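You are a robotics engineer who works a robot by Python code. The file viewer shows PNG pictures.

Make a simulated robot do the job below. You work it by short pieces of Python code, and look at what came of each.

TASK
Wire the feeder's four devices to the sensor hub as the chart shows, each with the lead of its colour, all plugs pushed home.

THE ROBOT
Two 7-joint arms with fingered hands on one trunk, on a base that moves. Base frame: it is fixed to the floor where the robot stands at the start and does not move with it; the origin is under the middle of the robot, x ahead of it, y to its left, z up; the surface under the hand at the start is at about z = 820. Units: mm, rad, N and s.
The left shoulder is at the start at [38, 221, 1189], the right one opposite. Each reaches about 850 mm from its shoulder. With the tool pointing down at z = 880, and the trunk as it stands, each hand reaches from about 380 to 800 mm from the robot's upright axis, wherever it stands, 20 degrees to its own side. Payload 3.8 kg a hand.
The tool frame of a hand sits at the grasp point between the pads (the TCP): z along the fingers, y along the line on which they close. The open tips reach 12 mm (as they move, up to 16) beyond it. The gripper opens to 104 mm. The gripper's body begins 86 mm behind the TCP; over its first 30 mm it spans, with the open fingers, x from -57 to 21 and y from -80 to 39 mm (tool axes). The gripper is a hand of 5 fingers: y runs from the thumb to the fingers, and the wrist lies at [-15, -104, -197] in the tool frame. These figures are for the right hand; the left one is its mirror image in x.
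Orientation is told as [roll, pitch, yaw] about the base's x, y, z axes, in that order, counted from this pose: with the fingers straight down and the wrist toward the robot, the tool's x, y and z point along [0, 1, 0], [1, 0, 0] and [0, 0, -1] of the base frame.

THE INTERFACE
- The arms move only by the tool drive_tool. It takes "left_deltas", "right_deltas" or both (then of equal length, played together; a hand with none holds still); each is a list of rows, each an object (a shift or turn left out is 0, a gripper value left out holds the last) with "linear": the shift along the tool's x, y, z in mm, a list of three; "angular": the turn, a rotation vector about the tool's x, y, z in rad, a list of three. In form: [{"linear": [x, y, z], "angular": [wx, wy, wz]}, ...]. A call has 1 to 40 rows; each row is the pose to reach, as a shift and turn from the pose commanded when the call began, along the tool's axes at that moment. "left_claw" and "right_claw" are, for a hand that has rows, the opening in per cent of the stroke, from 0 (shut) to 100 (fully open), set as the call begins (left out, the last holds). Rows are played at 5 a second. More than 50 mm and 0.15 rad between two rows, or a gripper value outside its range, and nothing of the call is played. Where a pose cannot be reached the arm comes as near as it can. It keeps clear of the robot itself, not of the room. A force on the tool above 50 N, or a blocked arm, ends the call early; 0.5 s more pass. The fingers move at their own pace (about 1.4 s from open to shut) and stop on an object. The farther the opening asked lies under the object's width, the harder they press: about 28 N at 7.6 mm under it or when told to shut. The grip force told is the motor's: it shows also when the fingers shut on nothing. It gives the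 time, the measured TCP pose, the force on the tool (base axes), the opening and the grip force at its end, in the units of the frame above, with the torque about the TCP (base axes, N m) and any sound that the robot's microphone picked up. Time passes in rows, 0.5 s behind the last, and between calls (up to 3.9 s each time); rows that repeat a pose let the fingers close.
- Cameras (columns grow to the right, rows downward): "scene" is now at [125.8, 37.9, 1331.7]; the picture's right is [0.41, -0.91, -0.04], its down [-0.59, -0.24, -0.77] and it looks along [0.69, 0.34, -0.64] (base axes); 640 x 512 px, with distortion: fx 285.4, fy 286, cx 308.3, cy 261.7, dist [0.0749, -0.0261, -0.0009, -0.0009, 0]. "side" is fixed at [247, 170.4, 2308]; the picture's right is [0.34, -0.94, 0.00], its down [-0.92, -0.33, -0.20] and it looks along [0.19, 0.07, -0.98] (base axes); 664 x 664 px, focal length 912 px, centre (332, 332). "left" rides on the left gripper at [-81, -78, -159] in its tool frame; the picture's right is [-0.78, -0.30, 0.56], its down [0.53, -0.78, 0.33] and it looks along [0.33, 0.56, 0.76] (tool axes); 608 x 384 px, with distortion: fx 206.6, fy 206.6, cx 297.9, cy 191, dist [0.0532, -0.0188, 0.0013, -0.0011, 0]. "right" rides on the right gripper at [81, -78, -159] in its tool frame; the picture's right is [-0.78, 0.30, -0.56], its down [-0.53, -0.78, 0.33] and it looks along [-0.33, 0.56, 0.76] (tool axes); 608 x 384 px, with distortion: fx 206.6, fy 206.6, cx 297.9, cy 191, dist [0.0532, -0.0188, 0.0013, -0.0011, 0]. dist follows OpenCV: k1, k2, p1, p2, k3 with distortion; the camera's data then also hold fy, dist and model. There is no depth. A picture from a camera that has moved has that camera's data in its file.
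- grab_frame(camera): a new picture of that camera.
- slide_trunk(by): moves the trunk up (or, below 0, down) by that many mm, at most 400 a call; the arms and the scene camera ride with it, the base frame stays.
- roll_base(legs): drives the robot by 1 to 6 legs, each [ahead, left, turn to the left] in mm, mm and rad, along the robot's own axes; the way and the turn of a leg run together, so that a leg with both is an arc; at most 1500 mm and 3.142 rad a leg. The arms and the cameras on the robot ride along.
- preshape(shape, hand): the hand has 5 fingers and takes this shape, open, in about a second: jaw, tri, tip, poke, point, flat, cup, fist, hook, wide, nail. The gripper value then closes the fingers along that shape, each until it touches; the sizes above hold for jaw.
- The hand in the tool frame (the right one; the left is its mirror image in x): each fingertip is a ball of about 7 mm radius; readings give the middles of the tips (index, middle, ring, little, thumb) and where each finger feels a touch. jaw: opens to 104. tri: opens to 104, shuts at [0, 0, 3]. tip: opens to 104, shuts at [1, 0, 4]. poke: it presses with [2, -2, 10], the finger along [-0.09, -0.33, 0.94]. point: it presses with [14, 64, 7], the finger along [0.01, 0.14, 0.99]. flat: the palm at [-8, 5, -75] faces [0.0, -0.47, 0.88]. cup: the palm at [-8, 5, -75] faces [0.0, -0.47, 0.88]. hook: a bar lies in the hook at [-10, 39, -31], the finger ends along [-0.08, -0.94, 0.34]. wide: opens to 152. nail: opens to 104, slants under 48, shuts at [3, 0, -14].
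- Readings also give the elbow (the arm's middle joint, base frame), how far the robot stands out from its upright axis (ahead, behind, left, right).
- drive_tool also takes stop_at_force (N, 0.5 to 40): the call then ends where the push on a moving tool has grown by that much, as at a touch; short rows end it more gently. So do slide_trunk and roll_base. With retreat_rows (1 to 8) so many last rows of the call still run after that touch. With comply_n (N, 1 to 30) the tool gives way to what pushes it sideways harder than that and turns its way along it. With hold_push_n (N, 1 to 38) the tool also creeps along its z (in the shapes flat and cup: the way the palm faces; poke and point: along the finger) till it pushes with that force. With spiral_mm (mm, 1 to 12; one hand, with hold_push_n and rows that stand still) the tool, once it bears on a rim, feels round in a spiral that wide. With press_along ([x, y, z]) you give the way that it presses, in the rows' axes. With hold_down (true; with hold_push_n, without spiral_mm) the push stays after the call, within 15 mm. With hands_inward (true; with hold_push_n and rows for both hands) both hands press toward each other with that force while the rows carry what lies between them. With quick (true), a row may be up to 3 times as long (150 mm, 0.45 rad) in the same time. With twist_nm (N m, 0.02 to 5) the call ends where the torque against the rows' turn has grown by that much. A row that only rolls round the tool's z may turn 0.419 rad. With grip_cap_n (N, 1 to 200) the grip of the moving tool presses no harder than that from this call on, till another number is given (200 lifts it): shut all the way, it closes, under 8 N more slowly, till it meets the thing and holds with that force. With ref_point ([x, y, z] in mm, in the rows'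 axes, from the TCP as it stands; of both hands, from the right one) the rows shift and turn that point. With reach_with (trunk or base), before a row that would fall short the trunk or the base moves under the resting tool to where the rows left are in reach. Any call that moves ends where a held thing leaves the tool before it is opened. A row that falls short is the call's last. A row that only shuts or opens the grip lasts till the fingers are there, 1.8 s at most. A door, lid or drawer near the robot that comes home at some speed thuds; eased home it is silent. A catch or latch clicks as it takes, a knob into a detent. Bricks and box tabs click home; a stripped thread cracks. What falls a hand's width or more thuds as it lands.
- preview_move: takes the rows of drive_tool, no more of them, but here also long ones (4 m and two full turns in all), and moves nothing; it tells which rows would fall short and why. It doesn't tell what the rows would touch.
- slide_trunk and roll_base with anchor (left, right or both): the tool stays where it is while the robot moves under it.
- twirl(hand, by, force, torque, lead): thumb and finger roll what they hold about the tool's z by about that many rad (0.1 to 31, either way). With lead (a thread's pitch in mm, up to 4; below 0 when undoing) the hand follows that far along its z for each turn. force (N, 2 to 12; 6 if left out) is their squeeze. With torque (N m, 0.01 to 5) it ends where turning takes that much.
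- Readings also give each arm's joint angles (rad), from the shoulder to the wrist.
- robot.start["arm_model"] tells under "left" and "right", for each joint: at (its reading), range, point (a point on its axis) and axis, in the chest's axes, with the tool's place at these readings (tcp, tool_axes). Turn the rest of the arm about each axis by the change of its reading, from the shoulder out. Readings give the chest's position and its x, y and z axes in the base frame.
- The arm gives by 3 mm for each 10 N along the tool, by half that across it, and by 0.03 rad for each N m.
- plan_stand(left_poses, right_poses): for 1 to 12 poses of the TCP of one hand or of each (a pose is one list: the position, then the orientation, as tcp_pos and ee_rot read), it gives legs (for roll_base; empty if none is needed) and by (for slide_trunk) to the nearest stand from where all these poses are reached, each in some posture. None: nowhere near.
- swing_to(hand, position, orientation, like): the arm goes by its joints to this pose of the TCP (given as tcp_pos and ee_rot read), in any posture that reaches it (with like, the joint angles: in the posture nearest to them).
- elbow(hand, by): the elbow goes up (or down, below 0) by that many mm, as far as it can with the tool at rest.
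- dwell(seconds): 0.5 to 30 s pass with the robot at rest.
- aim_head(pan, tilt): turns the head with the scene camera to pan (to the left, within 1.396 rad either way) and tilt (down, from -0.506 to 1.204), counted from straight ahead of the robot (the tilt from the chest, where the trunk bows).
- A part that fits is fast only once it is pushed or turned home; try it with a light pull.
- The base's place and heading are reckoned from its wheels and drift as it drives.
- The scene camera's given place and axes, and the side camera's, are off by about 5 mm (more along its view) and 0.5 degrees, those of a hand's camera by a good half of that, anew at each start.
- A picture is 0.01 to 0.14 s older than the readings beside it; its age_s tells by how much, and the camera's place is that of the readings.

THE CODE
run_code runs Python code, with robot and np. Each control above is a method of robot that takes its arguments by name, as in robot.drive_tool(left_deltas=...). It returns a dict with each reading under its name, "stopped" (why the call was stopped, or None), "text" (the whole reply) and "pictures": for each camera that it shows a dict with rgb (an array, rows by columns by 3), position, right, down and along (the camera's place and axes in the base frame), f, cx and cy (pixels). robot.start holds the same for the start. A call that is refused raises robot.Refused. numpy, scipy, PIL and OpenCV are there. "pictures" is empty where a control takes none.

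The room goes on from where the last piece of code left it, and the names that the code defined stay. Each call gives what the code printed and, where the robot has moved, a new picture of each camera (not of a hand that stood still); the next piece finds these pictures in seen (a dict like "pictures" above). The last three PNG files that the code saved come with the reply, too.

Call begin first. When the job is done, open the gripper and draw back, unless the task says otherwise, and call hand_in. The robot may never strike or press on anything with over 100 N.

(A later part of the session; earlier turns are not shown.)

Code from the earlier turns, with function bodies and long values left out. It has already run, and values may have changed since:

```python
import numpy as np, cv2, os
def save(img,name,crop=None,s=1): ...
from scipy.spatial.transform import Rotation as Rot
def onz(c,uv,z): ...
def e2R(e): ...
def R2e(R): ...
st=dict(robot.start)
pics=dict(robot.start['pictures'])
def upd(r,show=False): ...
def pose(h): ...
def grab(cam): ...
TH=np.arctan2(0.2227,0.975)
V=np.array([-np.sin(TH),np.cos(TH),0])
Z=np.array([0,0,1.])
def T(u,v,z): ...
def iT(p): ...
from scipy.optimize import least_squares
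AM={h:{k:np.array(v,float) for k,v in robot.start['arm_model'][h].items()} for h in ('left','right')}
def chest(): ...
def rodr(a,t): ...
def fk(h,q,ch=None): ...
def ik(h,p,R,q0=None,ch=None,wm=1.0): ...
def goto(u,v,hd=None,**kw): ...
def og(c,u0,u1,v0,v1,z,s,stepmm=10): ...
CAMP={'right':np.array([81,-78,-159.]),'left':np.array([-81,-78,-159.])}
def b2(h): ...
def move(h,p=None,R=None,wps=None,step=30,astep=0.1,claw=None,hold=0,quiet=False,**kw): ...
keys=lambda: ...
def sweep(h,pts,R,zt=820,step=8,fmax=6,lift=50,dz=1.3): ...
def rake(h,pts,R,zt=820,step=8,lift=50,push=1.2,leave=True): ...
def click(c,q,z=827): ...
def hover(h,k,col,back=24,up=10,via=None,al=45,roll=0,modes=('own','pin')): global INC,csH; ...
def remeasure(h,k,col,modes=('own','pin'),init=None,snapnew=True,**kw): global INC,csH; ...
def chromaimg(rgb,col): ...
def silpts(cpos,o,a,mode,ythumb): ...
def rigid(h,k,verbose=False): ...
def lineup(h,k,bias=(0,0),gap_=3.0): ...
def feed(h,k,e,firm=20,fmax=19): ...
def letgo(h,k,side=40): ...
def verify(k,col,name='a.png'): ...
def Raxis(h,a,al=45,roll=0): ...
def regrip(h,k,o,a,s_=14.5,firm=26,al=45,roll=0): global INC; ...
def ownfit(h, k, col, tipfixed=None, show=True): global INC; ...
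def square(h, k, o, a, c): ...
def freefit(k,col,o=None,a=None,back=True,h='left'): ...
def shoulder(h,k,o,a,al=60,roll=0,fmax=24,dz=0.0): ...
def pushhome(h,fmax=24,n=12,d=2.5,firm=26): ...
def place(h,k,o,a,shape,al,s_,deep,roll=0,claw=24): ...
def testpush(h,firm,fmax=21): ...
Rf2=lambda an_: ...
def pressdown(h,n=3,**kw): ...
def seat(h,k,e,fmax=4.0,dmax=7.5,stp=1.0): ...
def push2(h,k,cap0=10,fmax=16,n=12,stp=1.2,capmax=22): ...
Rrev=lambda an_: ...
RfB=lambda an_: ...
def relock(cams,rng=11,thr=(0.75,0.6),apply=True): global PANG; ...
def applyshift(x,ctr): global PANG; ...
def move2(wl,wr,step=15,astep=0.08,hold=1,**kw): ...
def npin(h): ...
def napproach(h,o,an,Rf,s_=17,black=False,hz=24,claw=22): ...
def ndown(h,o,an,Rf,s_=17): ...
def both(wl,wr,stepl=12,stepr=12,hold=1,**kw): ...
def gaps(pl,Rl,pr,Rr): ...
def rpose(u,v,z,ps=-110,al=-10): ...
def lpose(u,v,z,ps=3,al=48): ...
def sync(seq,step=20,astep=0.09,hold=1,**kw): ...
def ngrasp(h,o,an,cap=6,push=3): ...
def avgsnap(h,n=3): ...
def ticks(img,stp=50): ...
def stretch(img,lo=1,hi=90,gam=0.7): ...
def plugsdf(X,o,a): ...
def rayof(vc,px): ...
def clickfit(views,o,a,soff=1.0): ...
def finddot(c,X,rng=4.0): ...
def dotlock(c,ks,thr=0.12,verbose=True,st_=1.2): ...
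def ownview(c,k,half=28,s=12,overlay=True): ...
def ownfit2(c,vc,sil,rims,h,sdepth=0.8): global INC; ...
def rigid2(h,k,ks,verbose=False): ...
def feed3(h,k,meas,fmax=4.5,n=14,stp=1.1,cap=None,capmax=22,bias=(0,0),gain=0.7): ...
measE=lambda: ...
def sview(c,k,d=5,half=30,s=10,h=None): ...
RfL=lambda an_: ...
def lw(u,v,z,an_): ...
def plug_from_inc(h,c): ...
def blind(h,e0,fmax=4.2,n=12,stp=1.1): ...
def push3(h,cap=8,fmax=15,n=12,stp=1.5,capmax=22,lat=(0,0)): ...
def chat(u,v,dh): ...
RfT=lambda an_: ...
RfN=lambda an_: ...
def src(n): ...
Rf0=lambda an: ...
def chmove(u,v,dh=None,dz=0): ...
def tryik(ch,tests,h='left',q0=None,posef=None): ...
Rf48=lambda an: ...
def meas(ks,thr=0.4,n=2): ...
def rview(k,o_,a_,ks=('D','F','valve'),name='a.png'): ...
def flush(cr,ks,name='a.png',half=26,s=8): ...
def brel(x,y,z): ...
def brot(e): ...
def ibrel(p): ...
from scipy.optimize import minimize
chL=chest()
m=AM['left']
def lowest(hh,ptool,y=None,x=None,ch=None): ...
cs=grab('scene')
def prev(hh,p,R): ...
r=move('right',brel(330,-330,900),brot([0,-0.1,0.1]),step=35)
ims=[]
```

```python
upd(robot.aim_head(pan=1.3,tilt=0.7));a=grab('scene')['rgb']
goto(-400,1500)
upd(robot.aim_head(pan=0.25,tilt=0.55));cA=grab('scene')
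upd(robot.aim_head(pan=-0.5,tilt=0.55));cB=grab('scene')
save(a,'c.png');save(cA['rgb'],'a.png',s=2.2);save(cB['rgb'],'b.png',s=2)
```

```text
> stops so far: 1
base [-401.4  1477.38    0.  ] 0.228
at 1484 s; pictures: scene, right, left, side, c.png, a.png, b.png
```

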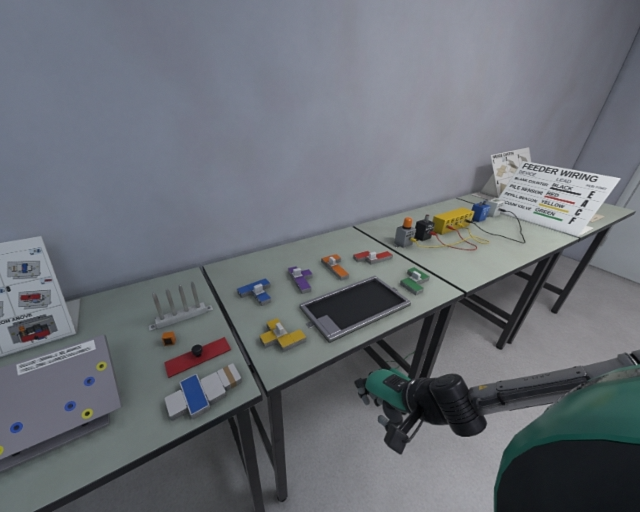

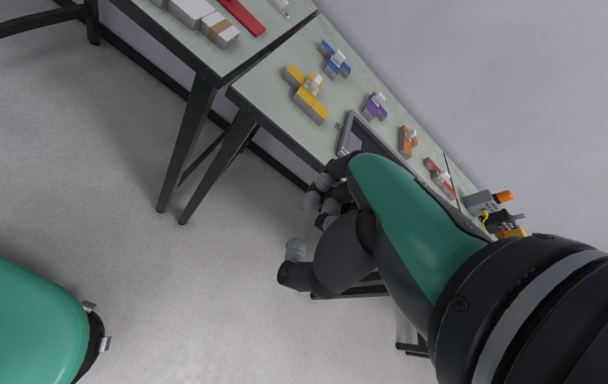

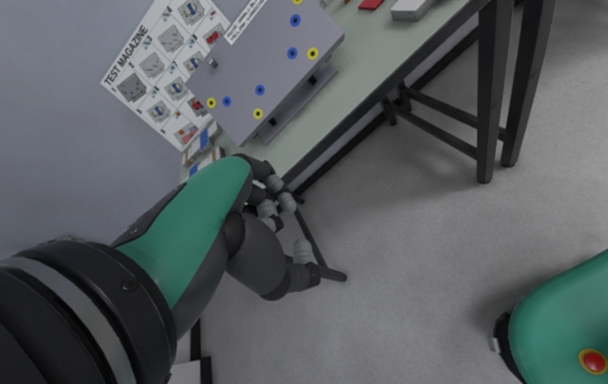

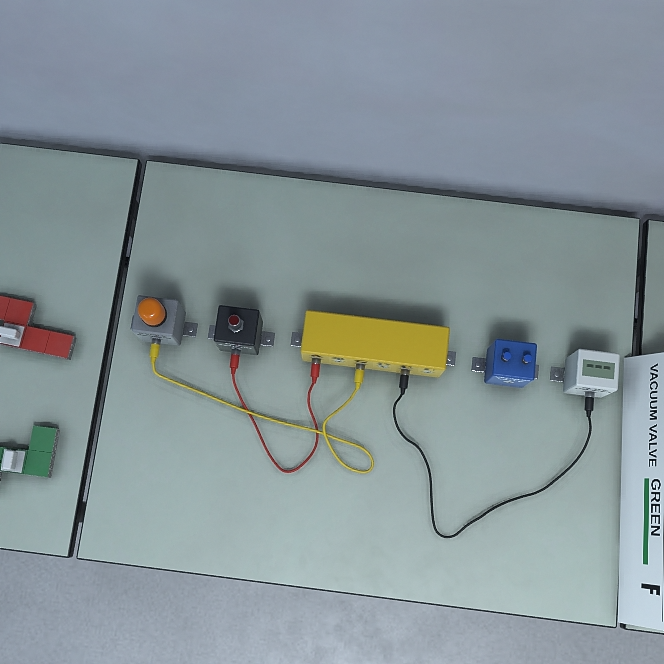

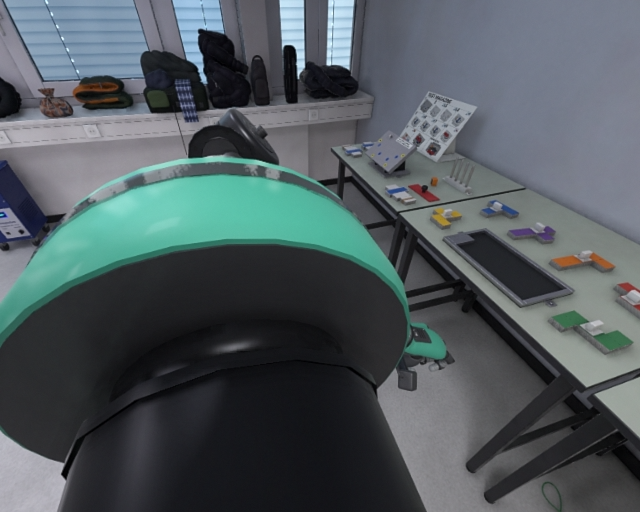

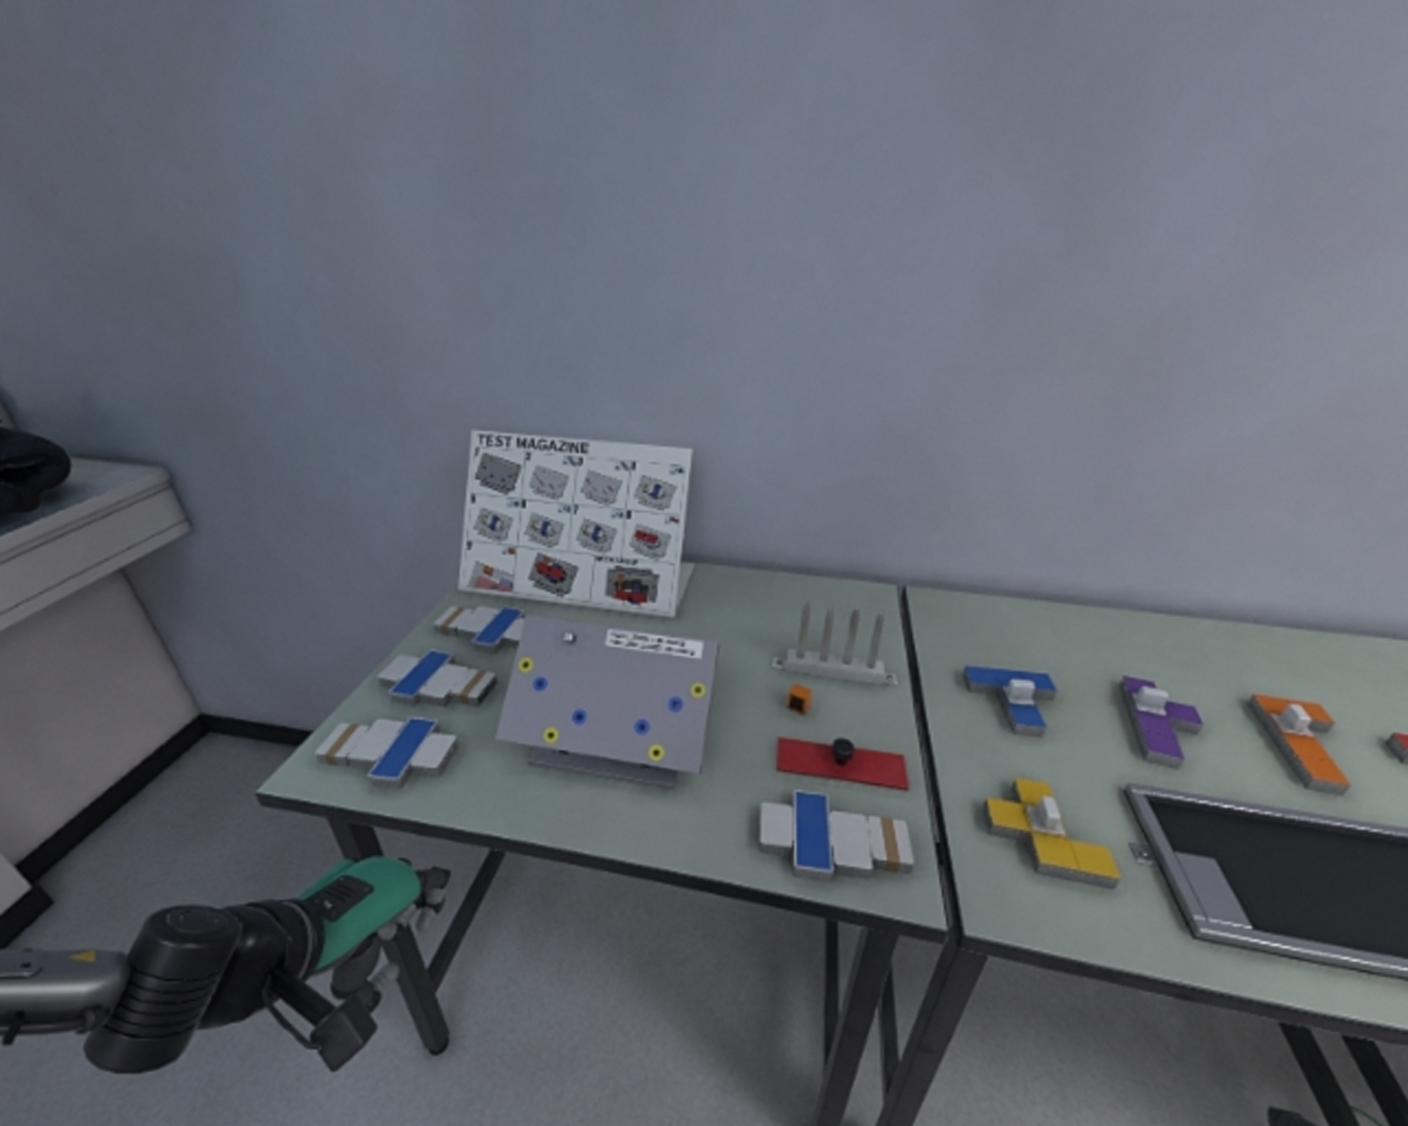

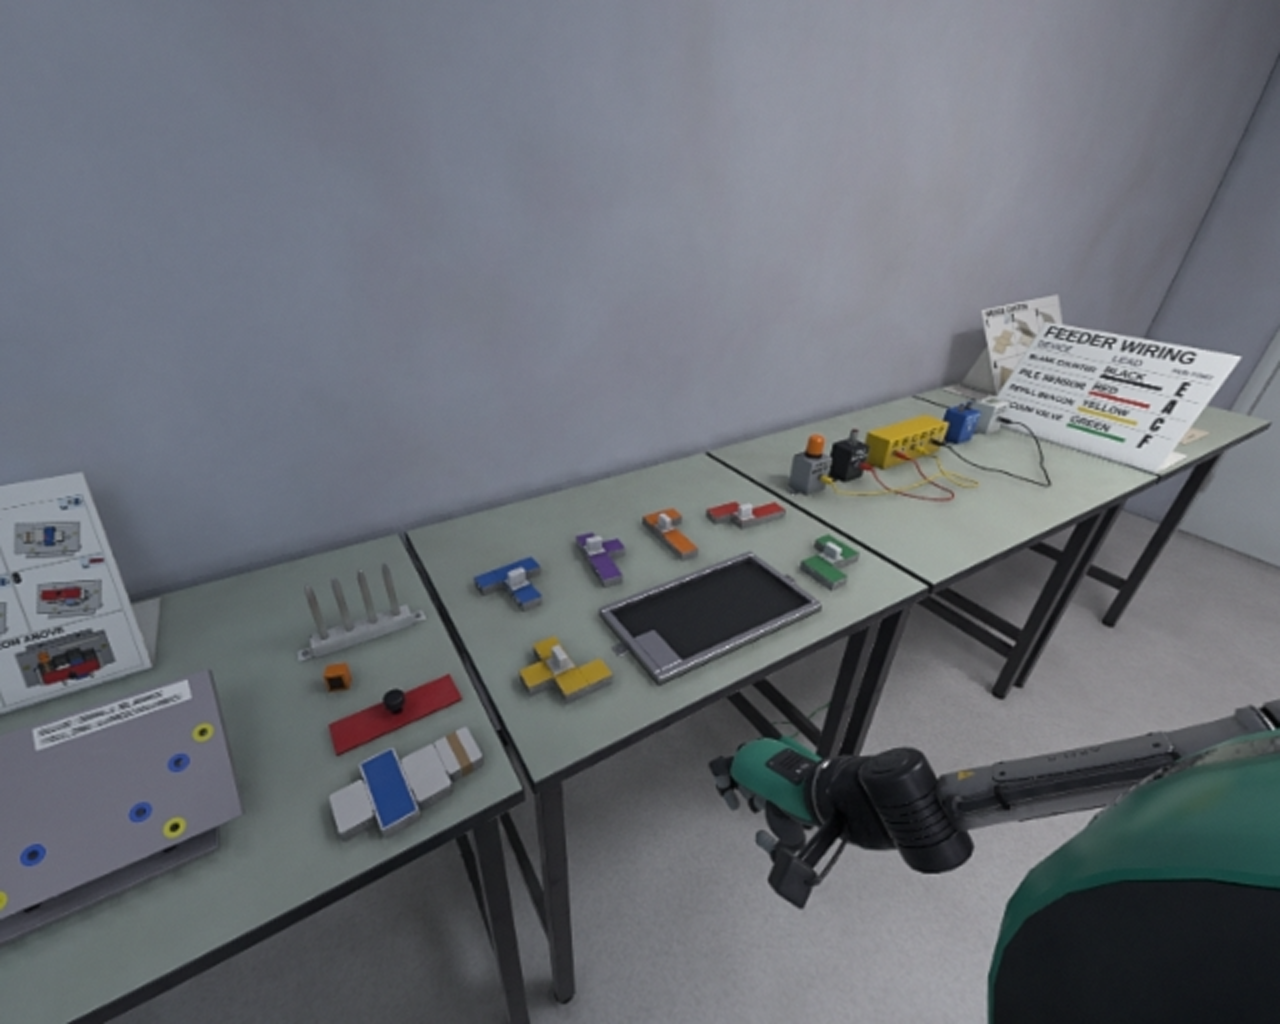

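```python
save(og(cA,150,700,1250,1750,825,2,50),'a.png')
goto(-420,280)
upd(robot.aim_head(pan=0,tilt=0.75))
print(st['chest position'])
```

```text
> stops so far: 1
base [-419.89  277.77    0.  ] 0.241
[-496.1, 169.1, 1330.7]
at 1493 s; pictures: scene, right, left, side, a.png
```

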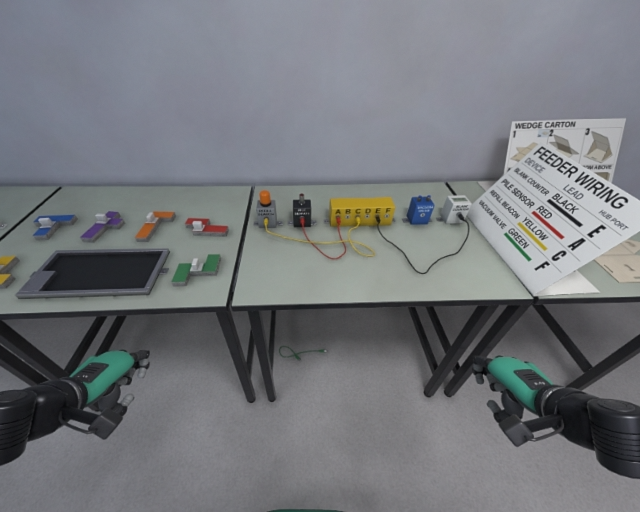

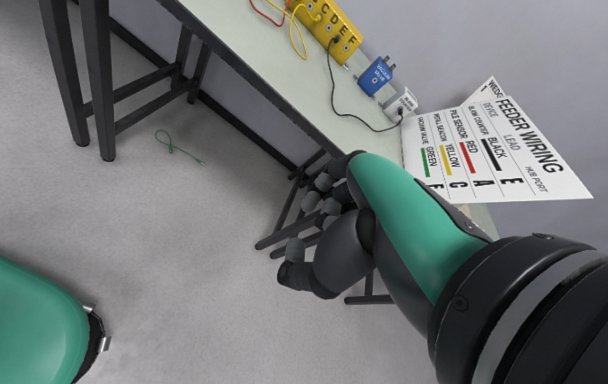

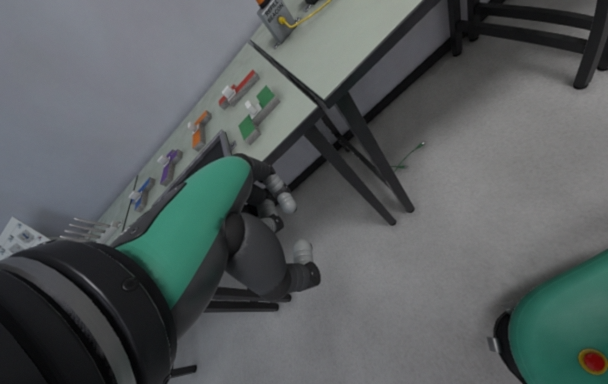

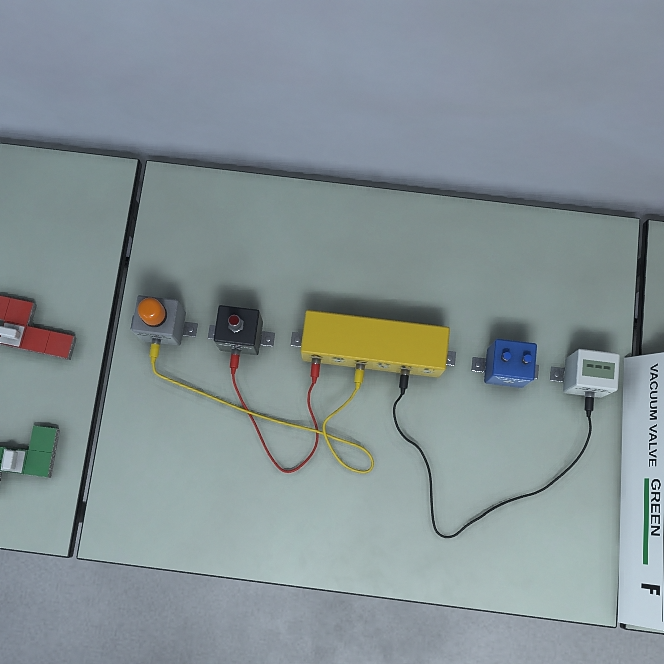

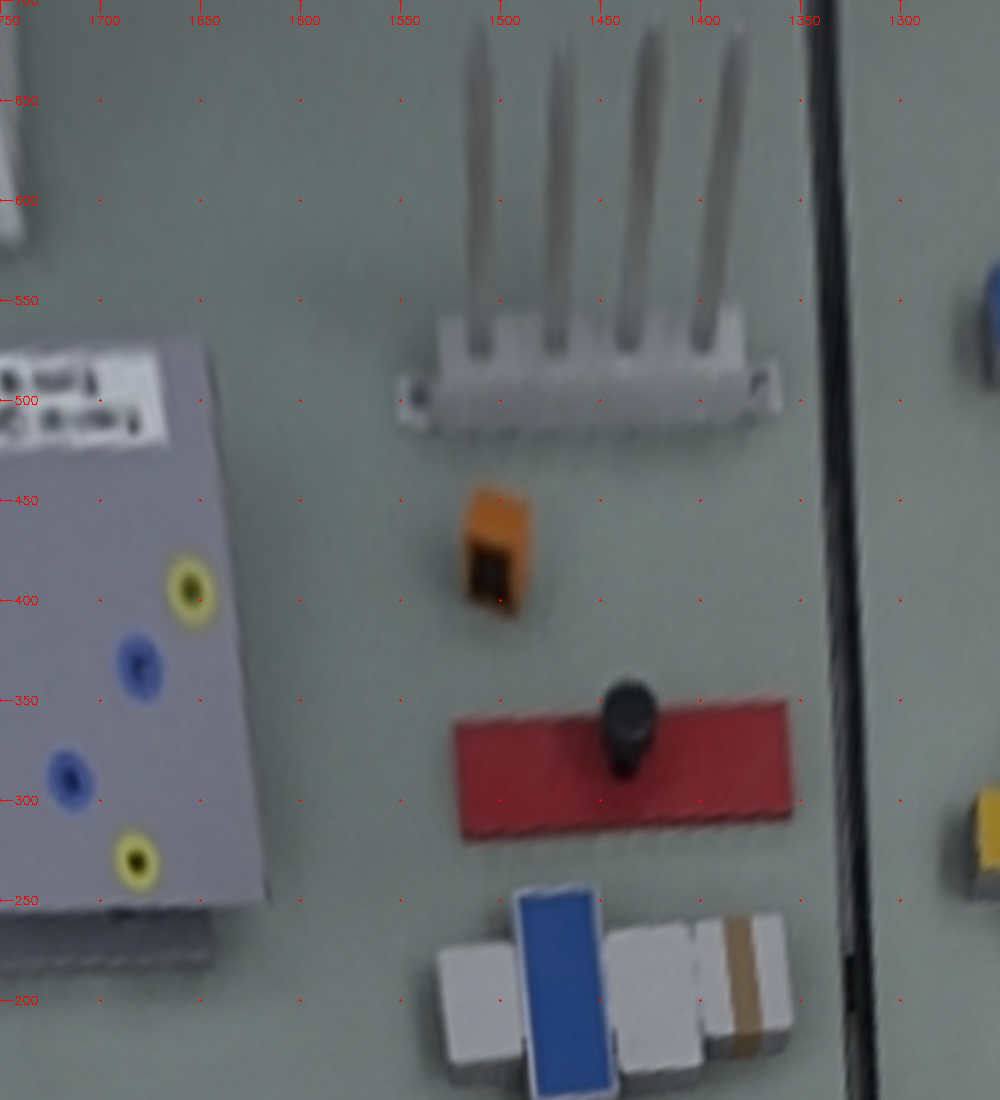

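```python
upd(robot.aim_head(pan=-0.9,tilt=0.9));a=grab('scene')['rgb']
goto(-400,-560)
upd(robot.aim_head(pan=-0.1,tilt=0.6));cA=grab('scene')
save(cA['rgb'],'a.png',s=2);save(og(cA,130,750,-1200,-330,821,1.4,50),'b.png')
b2('left');b2('right');print(CAMP)
```

```text
> stops so far: 1
base [-397.86 -558.53    0.  ] 0.251
L t1502 p [ -76.6 -220.3  901.6] F [ 0.3  0.3 -0.4] open 27.2 g 0.0 elb [-382.  -45. 1319.] q [-0.09  1.61 -0.8   2.18 -0.15 -0.52  1.65]
R t1502 p [ -59.5 -883.7  899.3] F [-0.2  0.3  0.3] open 27.0 g 0.0 elb [ -359. -1074.  1315.] q [ 0.37  1.6  -1.26  2.18 -0.13 -0.52  1.61]
{'right': array([  81.,  -78., -159.]), 'left': array([ -81.,  -78., -159.])}
at 1502 s; pictures: scene, right, left, side, a.png, b.png
```

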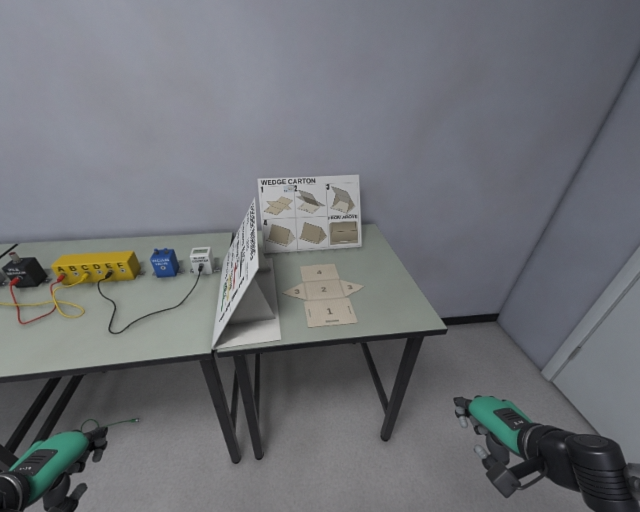

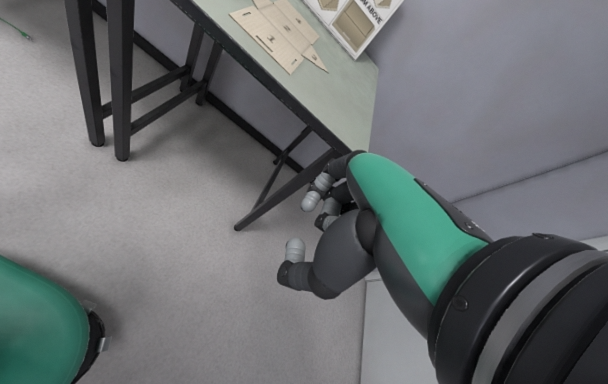

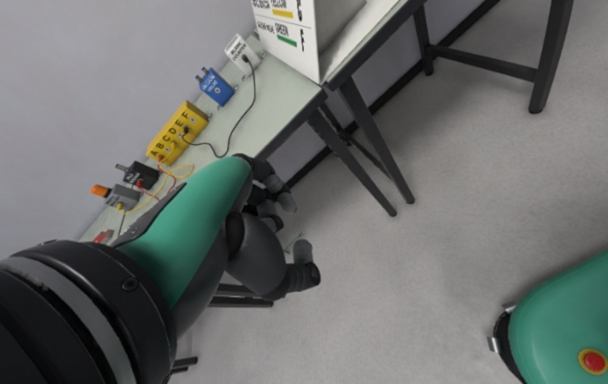

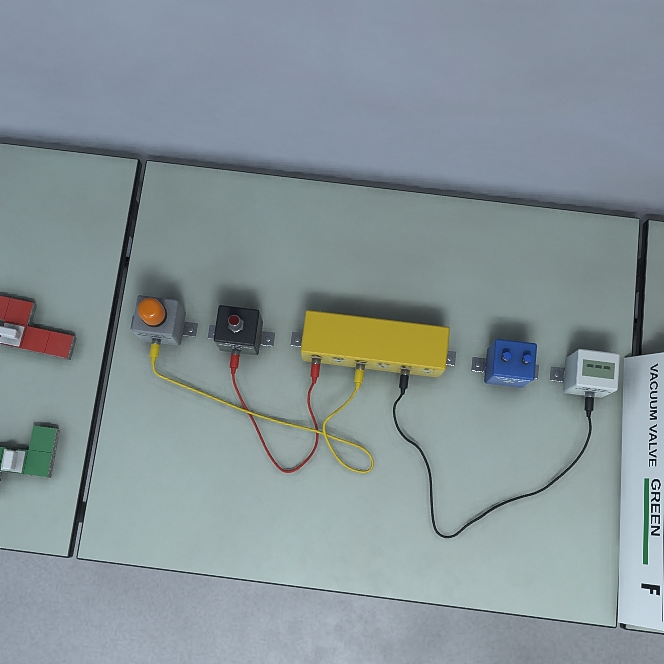

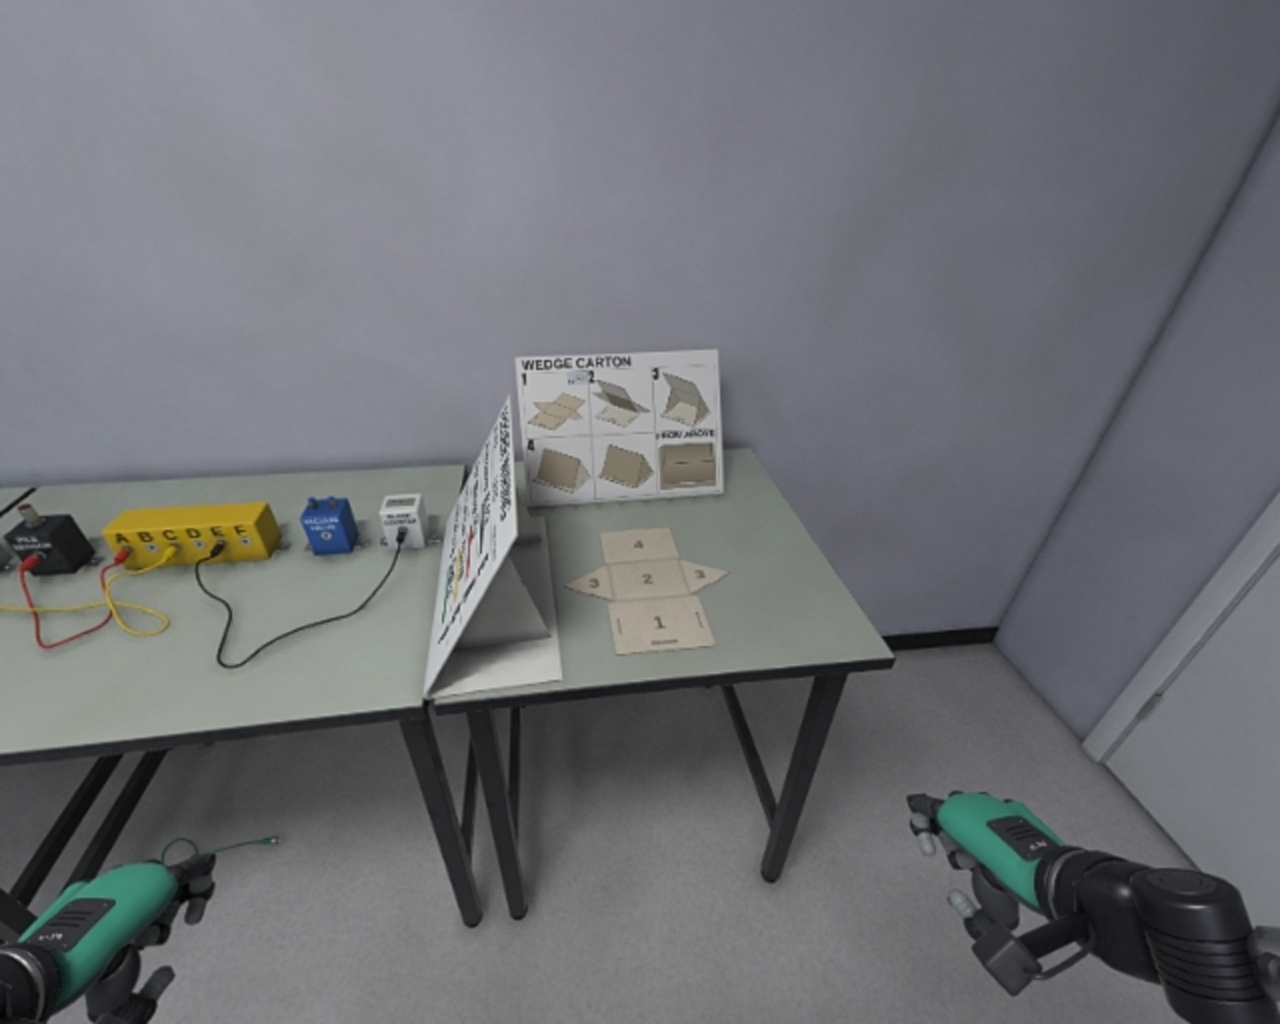

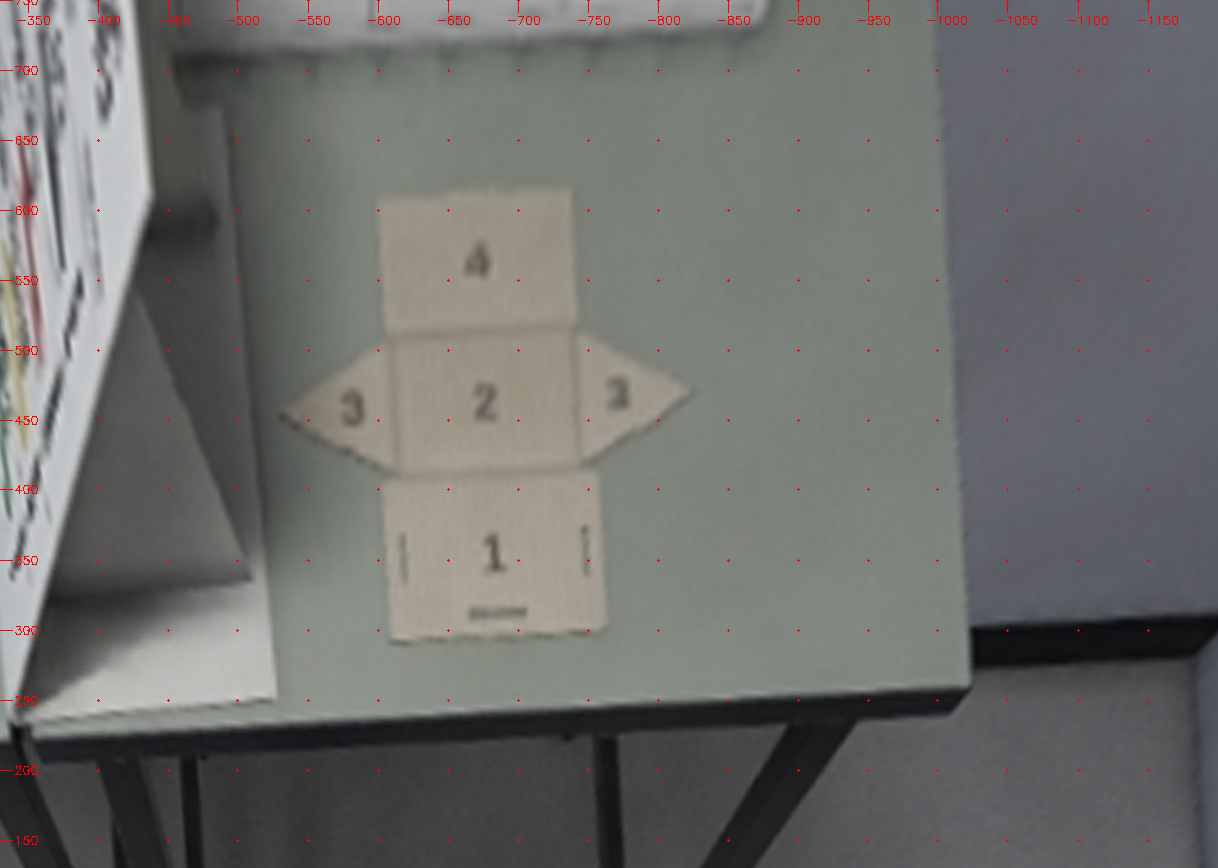

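```python
cd=grab('side')
LM={}
for nm,px in dict(FL=(77.5,558.5),BL=(147,161),BR=(639,217),FR=(617.5,627)).items():
    LM[nm]=onz(cd,px,820);print(nm,iT(LM[nm]).round())
FIX=dict(a=0.0,t=np.zeros(3))   # world = Rz(a)@odom + t
def upd(r,show=False):
    if not r.get('_fixed'):
        Rz=rodr(Z,FIX['a']);t=FIX['t']
        for hh in ('left','right'):
            for kk in ('_tcp_pos','_elbow'):
                if hh+kk in r: r[hh+kk]=(Rz@np.array(r[hh+kk],float)+t).tolist()
            for kk in ('_wrist_force','_mean force','_moment'):
                if hh+kk in r: r[hh+kk]=(Rz@np.array(r[hh+kk],float)).tolist()
            if hh+'_ee_rot' in r: r[hh+'_ee_rot']=R2e(Rz@e2R(r[hh+'_ee_rot'])).tolist()
        if 'chest position' in r: r['chest position']=(Rz@np.array(r['chest position'],float)+t).tolist()
        if 'chest axes' in r: r['chest axes']=(np.array(r['chest axes'],float)@Rz.T).tolist()
        if 'robot x, y, heading' in r:
            x,y,h0=r['robot x, y, heading'];b=Rz@np.array([x,y,0.])+t;r['robot x, y, heading']=[float(b[0]),float(b[1]),float(h0+FIX['a'])]
        for nm,c in (r.get('pictures') or {}).items():
            if nm=='side':continue
            c['position']=Rz@np.array(c['position'],float)+t
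            for kk in ('right','down','along'): c[kk]=Rz@np.array(c[kk],float)
        r['_fixed']=True
    for kk,v in r.items():
        if kk!='pictures': st[kk]=v
    pics.update(r.get('pictures') or {})
    if r.get('stopped'): print('STOPPED:',r['stopped'])
    if show: print(r['text'])
    return r
def toodom(p,R):
    Rz=rodr(Z,FIX['a']);return Rz.T@(p-FIX['t']),Rz.T@R
def swing(h,p,R,like=None):
    kw={} if like is None else dict(like=[float(x) for x in like]);p,R=toodom(p,R)
    r=upd(robot.swing_to(hand=h,position=[float(x) for x in p],orientation=[float(x) for x in R2e(R)],**kw));b2(h);return r
def refix(da,dt):
    # new world = Rz(da)@old world + dt
    Rz=rodr(Z,da);FIX['a']+=da;FIX['t']=Rz@FIX['t']+dt
    upd(robot.dwell(seconds=0.5));x,y,h0=st['robot x, y, heading'];print('base now',iT([x,y,0]).round(),round(h0-TH,3))
def locate(c,pts,lines=(),apply=True):
    # pts: (pixel, world point); lines: (pixel, world point, direction)
    ctr=np.array(c['position'])*[1,1,0]
    P=[(onz(c,px,X[2]),X) for px,X in pts];L=[(onz(c,px,X[2]),X,d) for px,X,d in lines]
    tf=lambda x,p:ctr+rodr(Z,x[2]/1000)@(p-ctr)+[x[0],x[1],0]
    f=lambda x:np.r_[np.concatenate([(tf(x,p)-X)[:2] for p,X in P]),[np.cross(d,tf(x,p)-X)[2] for p,X,d in L]]
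    s=least_squares(f,np.zeros(3));print('fix',s.x.round(1),'res',s.fun.round(1))
    if apply: refix(s.x[2]/1000,tf(s.x,np.zeros(3)))
print(type(r),type(r['pictures']), list(grab('scene').keys()))
upd(robot.aim_head(pan=0.5,tilt=0.55));cA=grab('scene');save(ticks(cv2.resize(cA['rgb'],None,fx=2,fy=2,interpolation=cv2.INTER_CUBIC)),'a.png')
```

```text
FL [172. 504. 820.]
BL [846. 504. 820.]
BR [ 849. -347.  820.]
FR [ 173. -351.  820.]
<class 'dict'> <class 'dict'> ['position', 'right', 'down', 'along', 'f', 'cx', 'cy', 'fy', 'dist', 'model', 'age_s', 'rgb']
at 1503 s; pictures: scene, side, a.png
```

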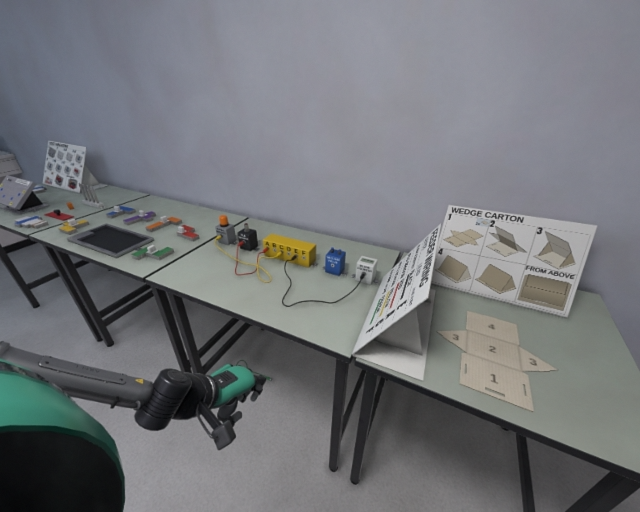

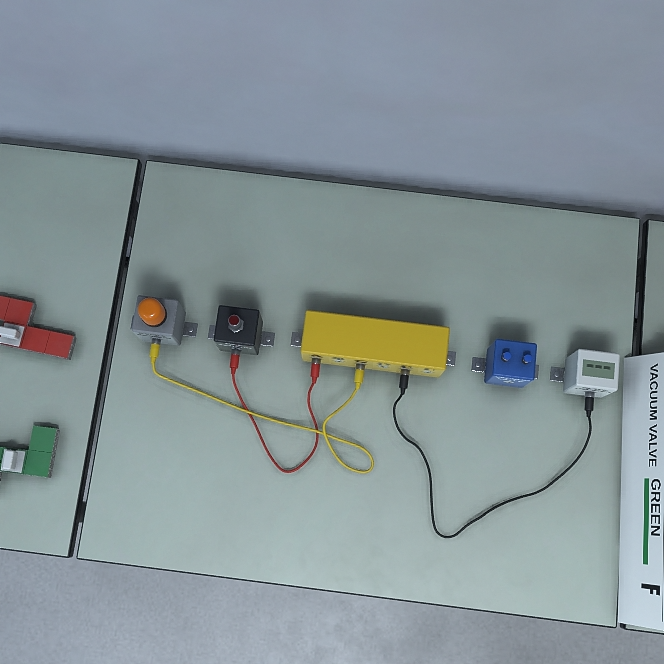

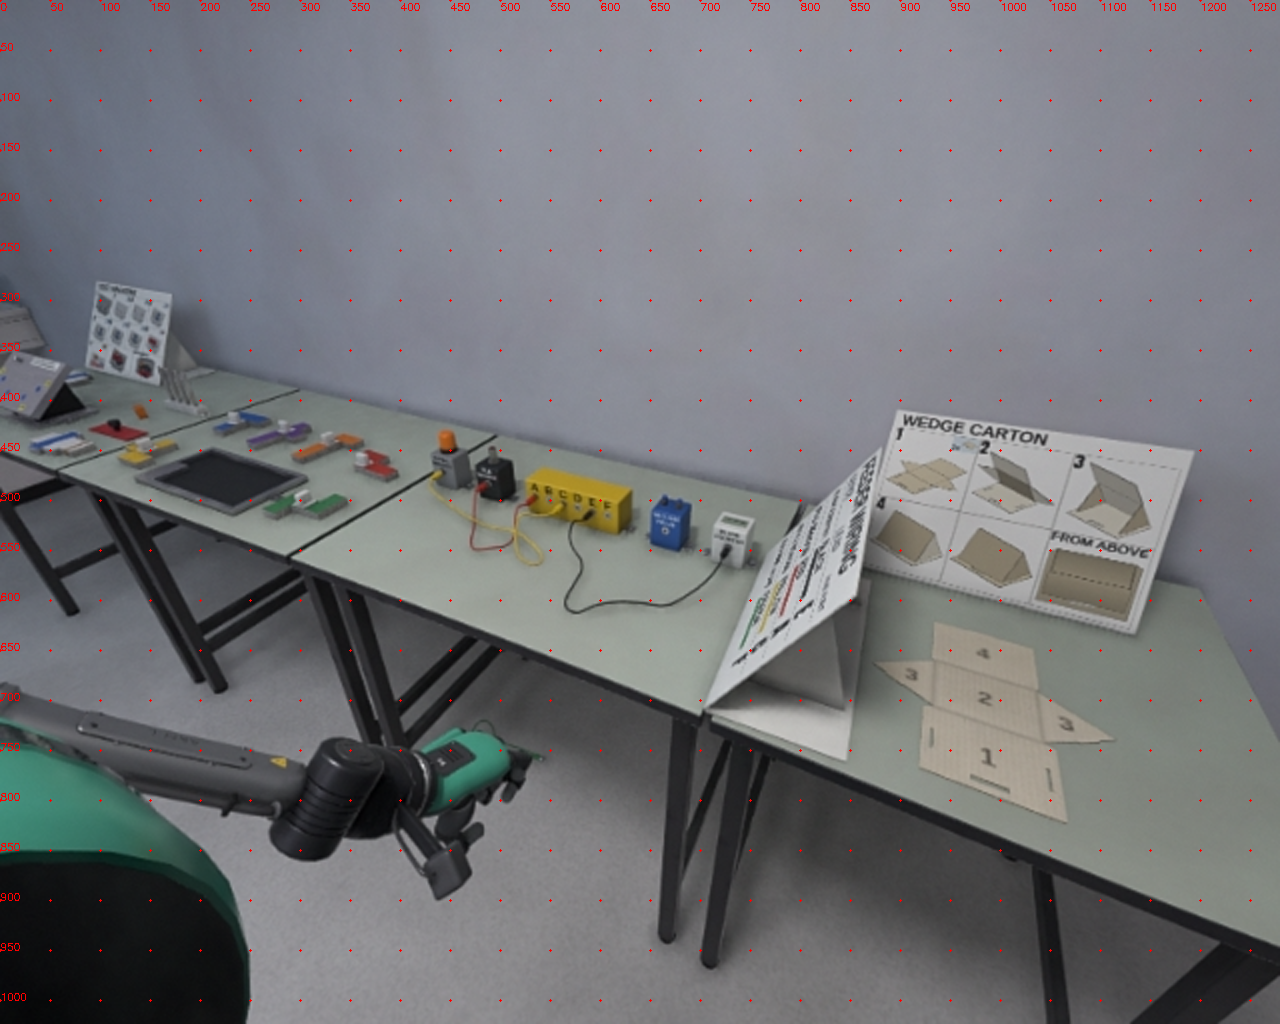

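```python
H2=lambda x,y:((x-0.5)/2,(y-0.5)/2)
locate(cA,[(H2(294,558),LM['FL']),(H2(700,715),LM['FR'])],[(H2(1270,936),LM['FR'],V),(H2(1000,830),LM['FR'],V),(H2(500,638),LM['FR'],V)])
upd(robot.aim_head(pan=0.0,tilt=0.6));cA=grab('scene');cblank0=cA
save(og(cA,130,750,-1100,-330,821,1.4,50),'b.png')
def campose(hh,cpos,target,rollang=0):
    # tool pose that puts the hand camera at cpos looking at target; rollang about the view axis
    sg=1 if hh=='right' else -1
    al=np.array([-0.33*sg,0.56,0.76]);al/=np.linalg.norm(al);wv=np.array([-15*sg,-104,-197.])-CAMP[hh]
    d=target-cpos;d/=np.linalg.norm(d)
    def fr(a,b):
        b=b-a*(a@b);b/=np.linalg.norm(b);return np.array([a,b,np.cross(a,b)]).T
    R=fr(d,rodr(d,rollang)@Z)@fr(al,wv).T;return cpos-R@CAMP[hh],R
for ro in (0,-0.5,-1,-1.5,0.5):
    p,R=campose('left',T(40,-470,850),T(185,-450,822),ro);q,e1,e2,m=ik('left',p,R,wm=0.1);print(ro,iT(p).round(),q.round(2),round(e1),round(m,2))
```

```text
fix [-62.7   3.8 -56.1] res [ 4.3 -1.5 -4.1  1.5 -1.3 -2.8  4.4]
base now [-461. -536.    0.] -0.03
0 [ 225. -412.  832.] [ 0.85 -0.15 -0.66  0.19 -1.05 -0.39  0.21] 10 0.16
-0.5 [ 221. -408.  815.] [ 0.84 -0.07 -0.83  0.19 -1.43 -0.23  1.22] 2 0.16
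-1 [ 218. -412.  798.] [ 0.8   0.01 -1.07  0.19 -2.02 -0.33  2.52] 10 0.16
-1.5 [ 218. -425.  784.] [ 0.79  0.07 -1.57  0.26 -1.57 -0.56  3.  ] 31 0.0
0.5 [ 229. -425.  845.] [ 0.88 -0.19 -1.16  0.19 -0.59 -0.61 -0.22] 29 0.16
at 1505 s; pictures: scene, side, b.png
```

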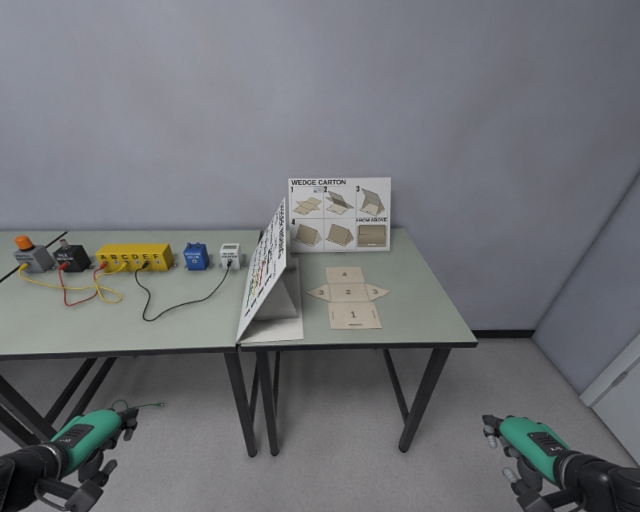

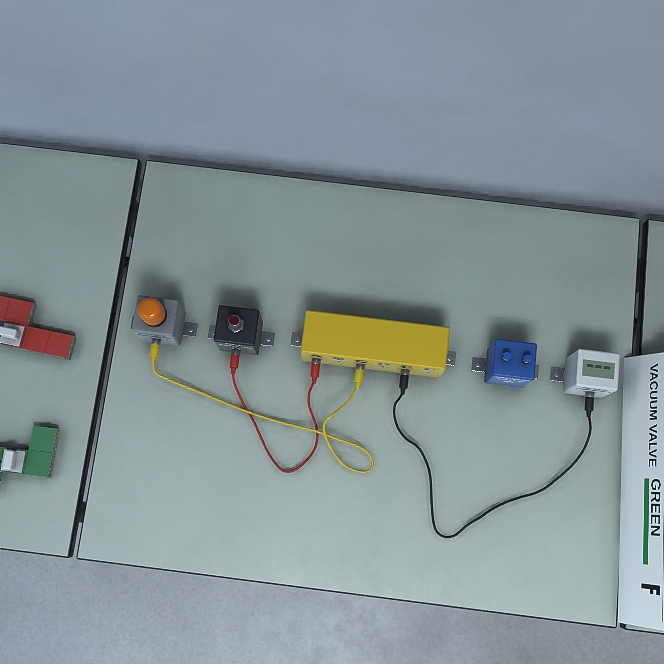

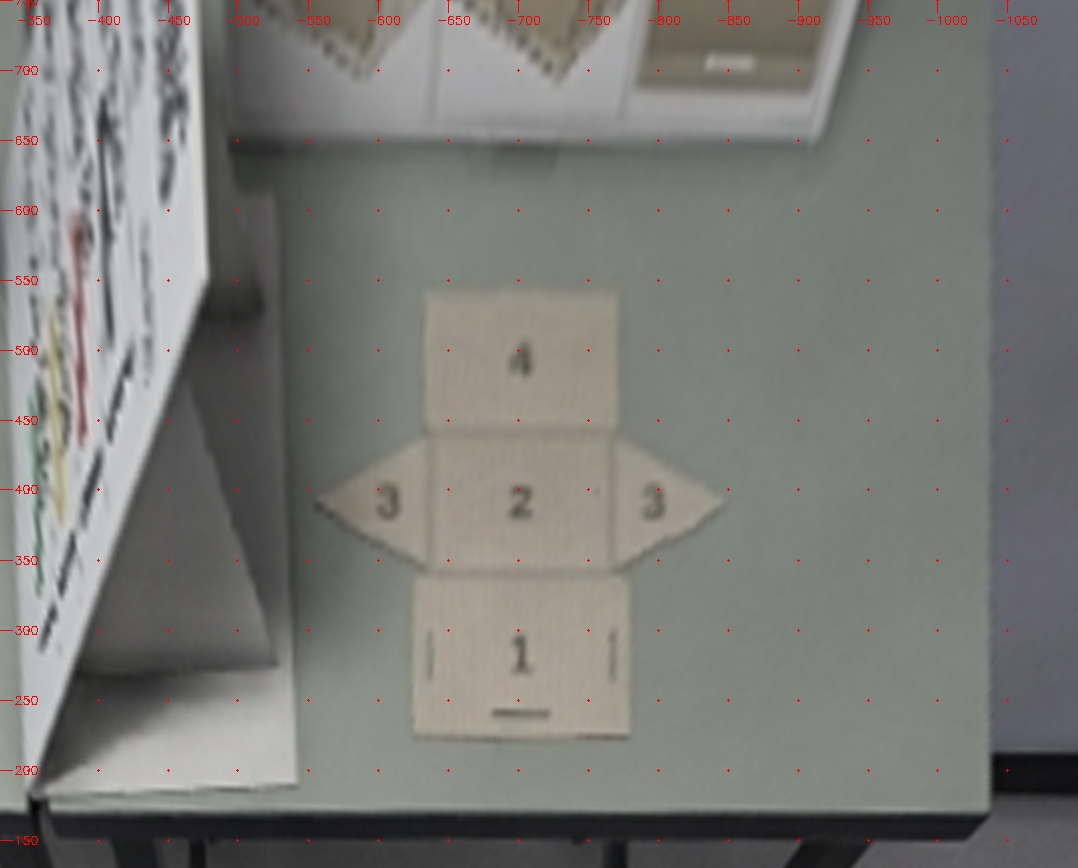

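```python
def qswing(hh,q,n=1,chk=True):
    q0=np.array(st[hh+'_joint angles']);q=np.array(q,float)
    for i in range(1,n+1):
        qi=q0+(q-q0)*i/n;p,R,_=fk(hh,qi);swing(hh,p,R,qi)
def qpath(hh,q,n=8):
    q0=np.array(st[hh+'_joint angles']);q=np.array(q,float)
    for t in np.linspace(0,1,n):
        p,R,pts=fk(hh,q0+(q-q0)*t);print('  ',ibrel(p).round(),'elb',ibrel(pts[3]).round(),'wr',ibrel(pts[5]).round())
qh=[-0.3,0.3,0.0,1.3,0.0,0.0,0.0]
qpath('left',qh,6);qpath('right',qh,6)
```

```text
[331. 329. 902.] elb [  33.  513. 1318.] wr [ 209.  356. 1088.]
   [387. 311. 885.] elb [  25.  501. 1246.] wr [ 249.  351. 1056.]
   [430. 312. 866.] elb [  12.  472. 1179.] wr [ 275.  353. 1022.]
   [449. 329. 833.] elb [  -6.  428. 1124.] wr [281. 359. 978.]
   [435. 350. 779.] elb [ -25.  372. 1082.] wr [263. 360. 921.]
   [381. 353. 705.] elb [ -44.  306. 1055.] wr [216. 340. 856.]
   [ 329. -333.  900.] elb [  28. -515. 1314.] wr [ 208. -360. 1086.]
   [ 398. -281.  888.] elb [  48. -501. 1244.] wr [ 262. -333. 1058.]
   [ 453. -255.  879.] elb [  48. -470. 1177.] wr [ 300. -317. 1029.]
   [ 483. -266.  854.] elb [  30. -426. 1119.] wr [ 313. -320.  989.]
   [ 466. -309.  796.] elb [  -3. -371. 1077.] wr [ 289. -335.  930.]
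   [ 380. -356.  705.] elb [ -44. -309. 1055.] wr [ 215. -343.  856.]
at 1505 s; pictures: none, as the robot has not moved
```

```python
qswing('left',qh);qswing('right',qh)
goto(-480,-450)
r=upd(robot.slide_trunk(by=-230));print(ibrel(st['chest position']).round(),ibrel(st['left_tcp_pos']).round(),ibrel(st['right_tcp_pos']).round(),st['left_joint angles'])
r=upd(robot.slide_trunk(by=-200));print(ibrel(st['chest position']).round(),ibrel(st['left_tcp_pos']).round(),ibrel(st['right_tcp_pos']).round(),st['left_joint angles'],st['stands out'])
upd(robot.aim_head(pan=0.0,tilt=-0.1));cA=grab('scene');print(iT(cA['position']))
```

```text
L t1508 p [ -70.4 -194.   705.1] F [-0.6  0.7 -0.3] open 27.2 g 0.1 elb [-494. -228. 1059.] q [-0.3   0.3   0.    1.3  -0.25 -0.    0.25]
R t1511 p [ -91.5 -904.2  704.9] F [ 0.  -0.3 -0.6] open 27.0 g 0.1 elb [-514. -843. 1055.] q [-0.3   0.3   0.    1.29 -0.3   0.01  0.3 ]
  > stops so far: 1
base [-478.36 -452.58    0.  ] 0.1939205901146705
[  30.   -0. 1095.] [379. 354. 476.] [ 380. -356.  476.] [-0.302, 0.286, 0.063, 1.491, -0.176, 0.003, 0.168]
[116.   1. 891.] [379. 353. 306.] [ 380. -356.  306.] [-0.309, 0.267, 0.157, 1.791, -0.108, 0.024, 0.117] [427.0, 390.0, 395.0, 397.0]
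[-147.33 -462.76 1015.2 ]
at 1520 s; pictures: scene, right, left, side
```

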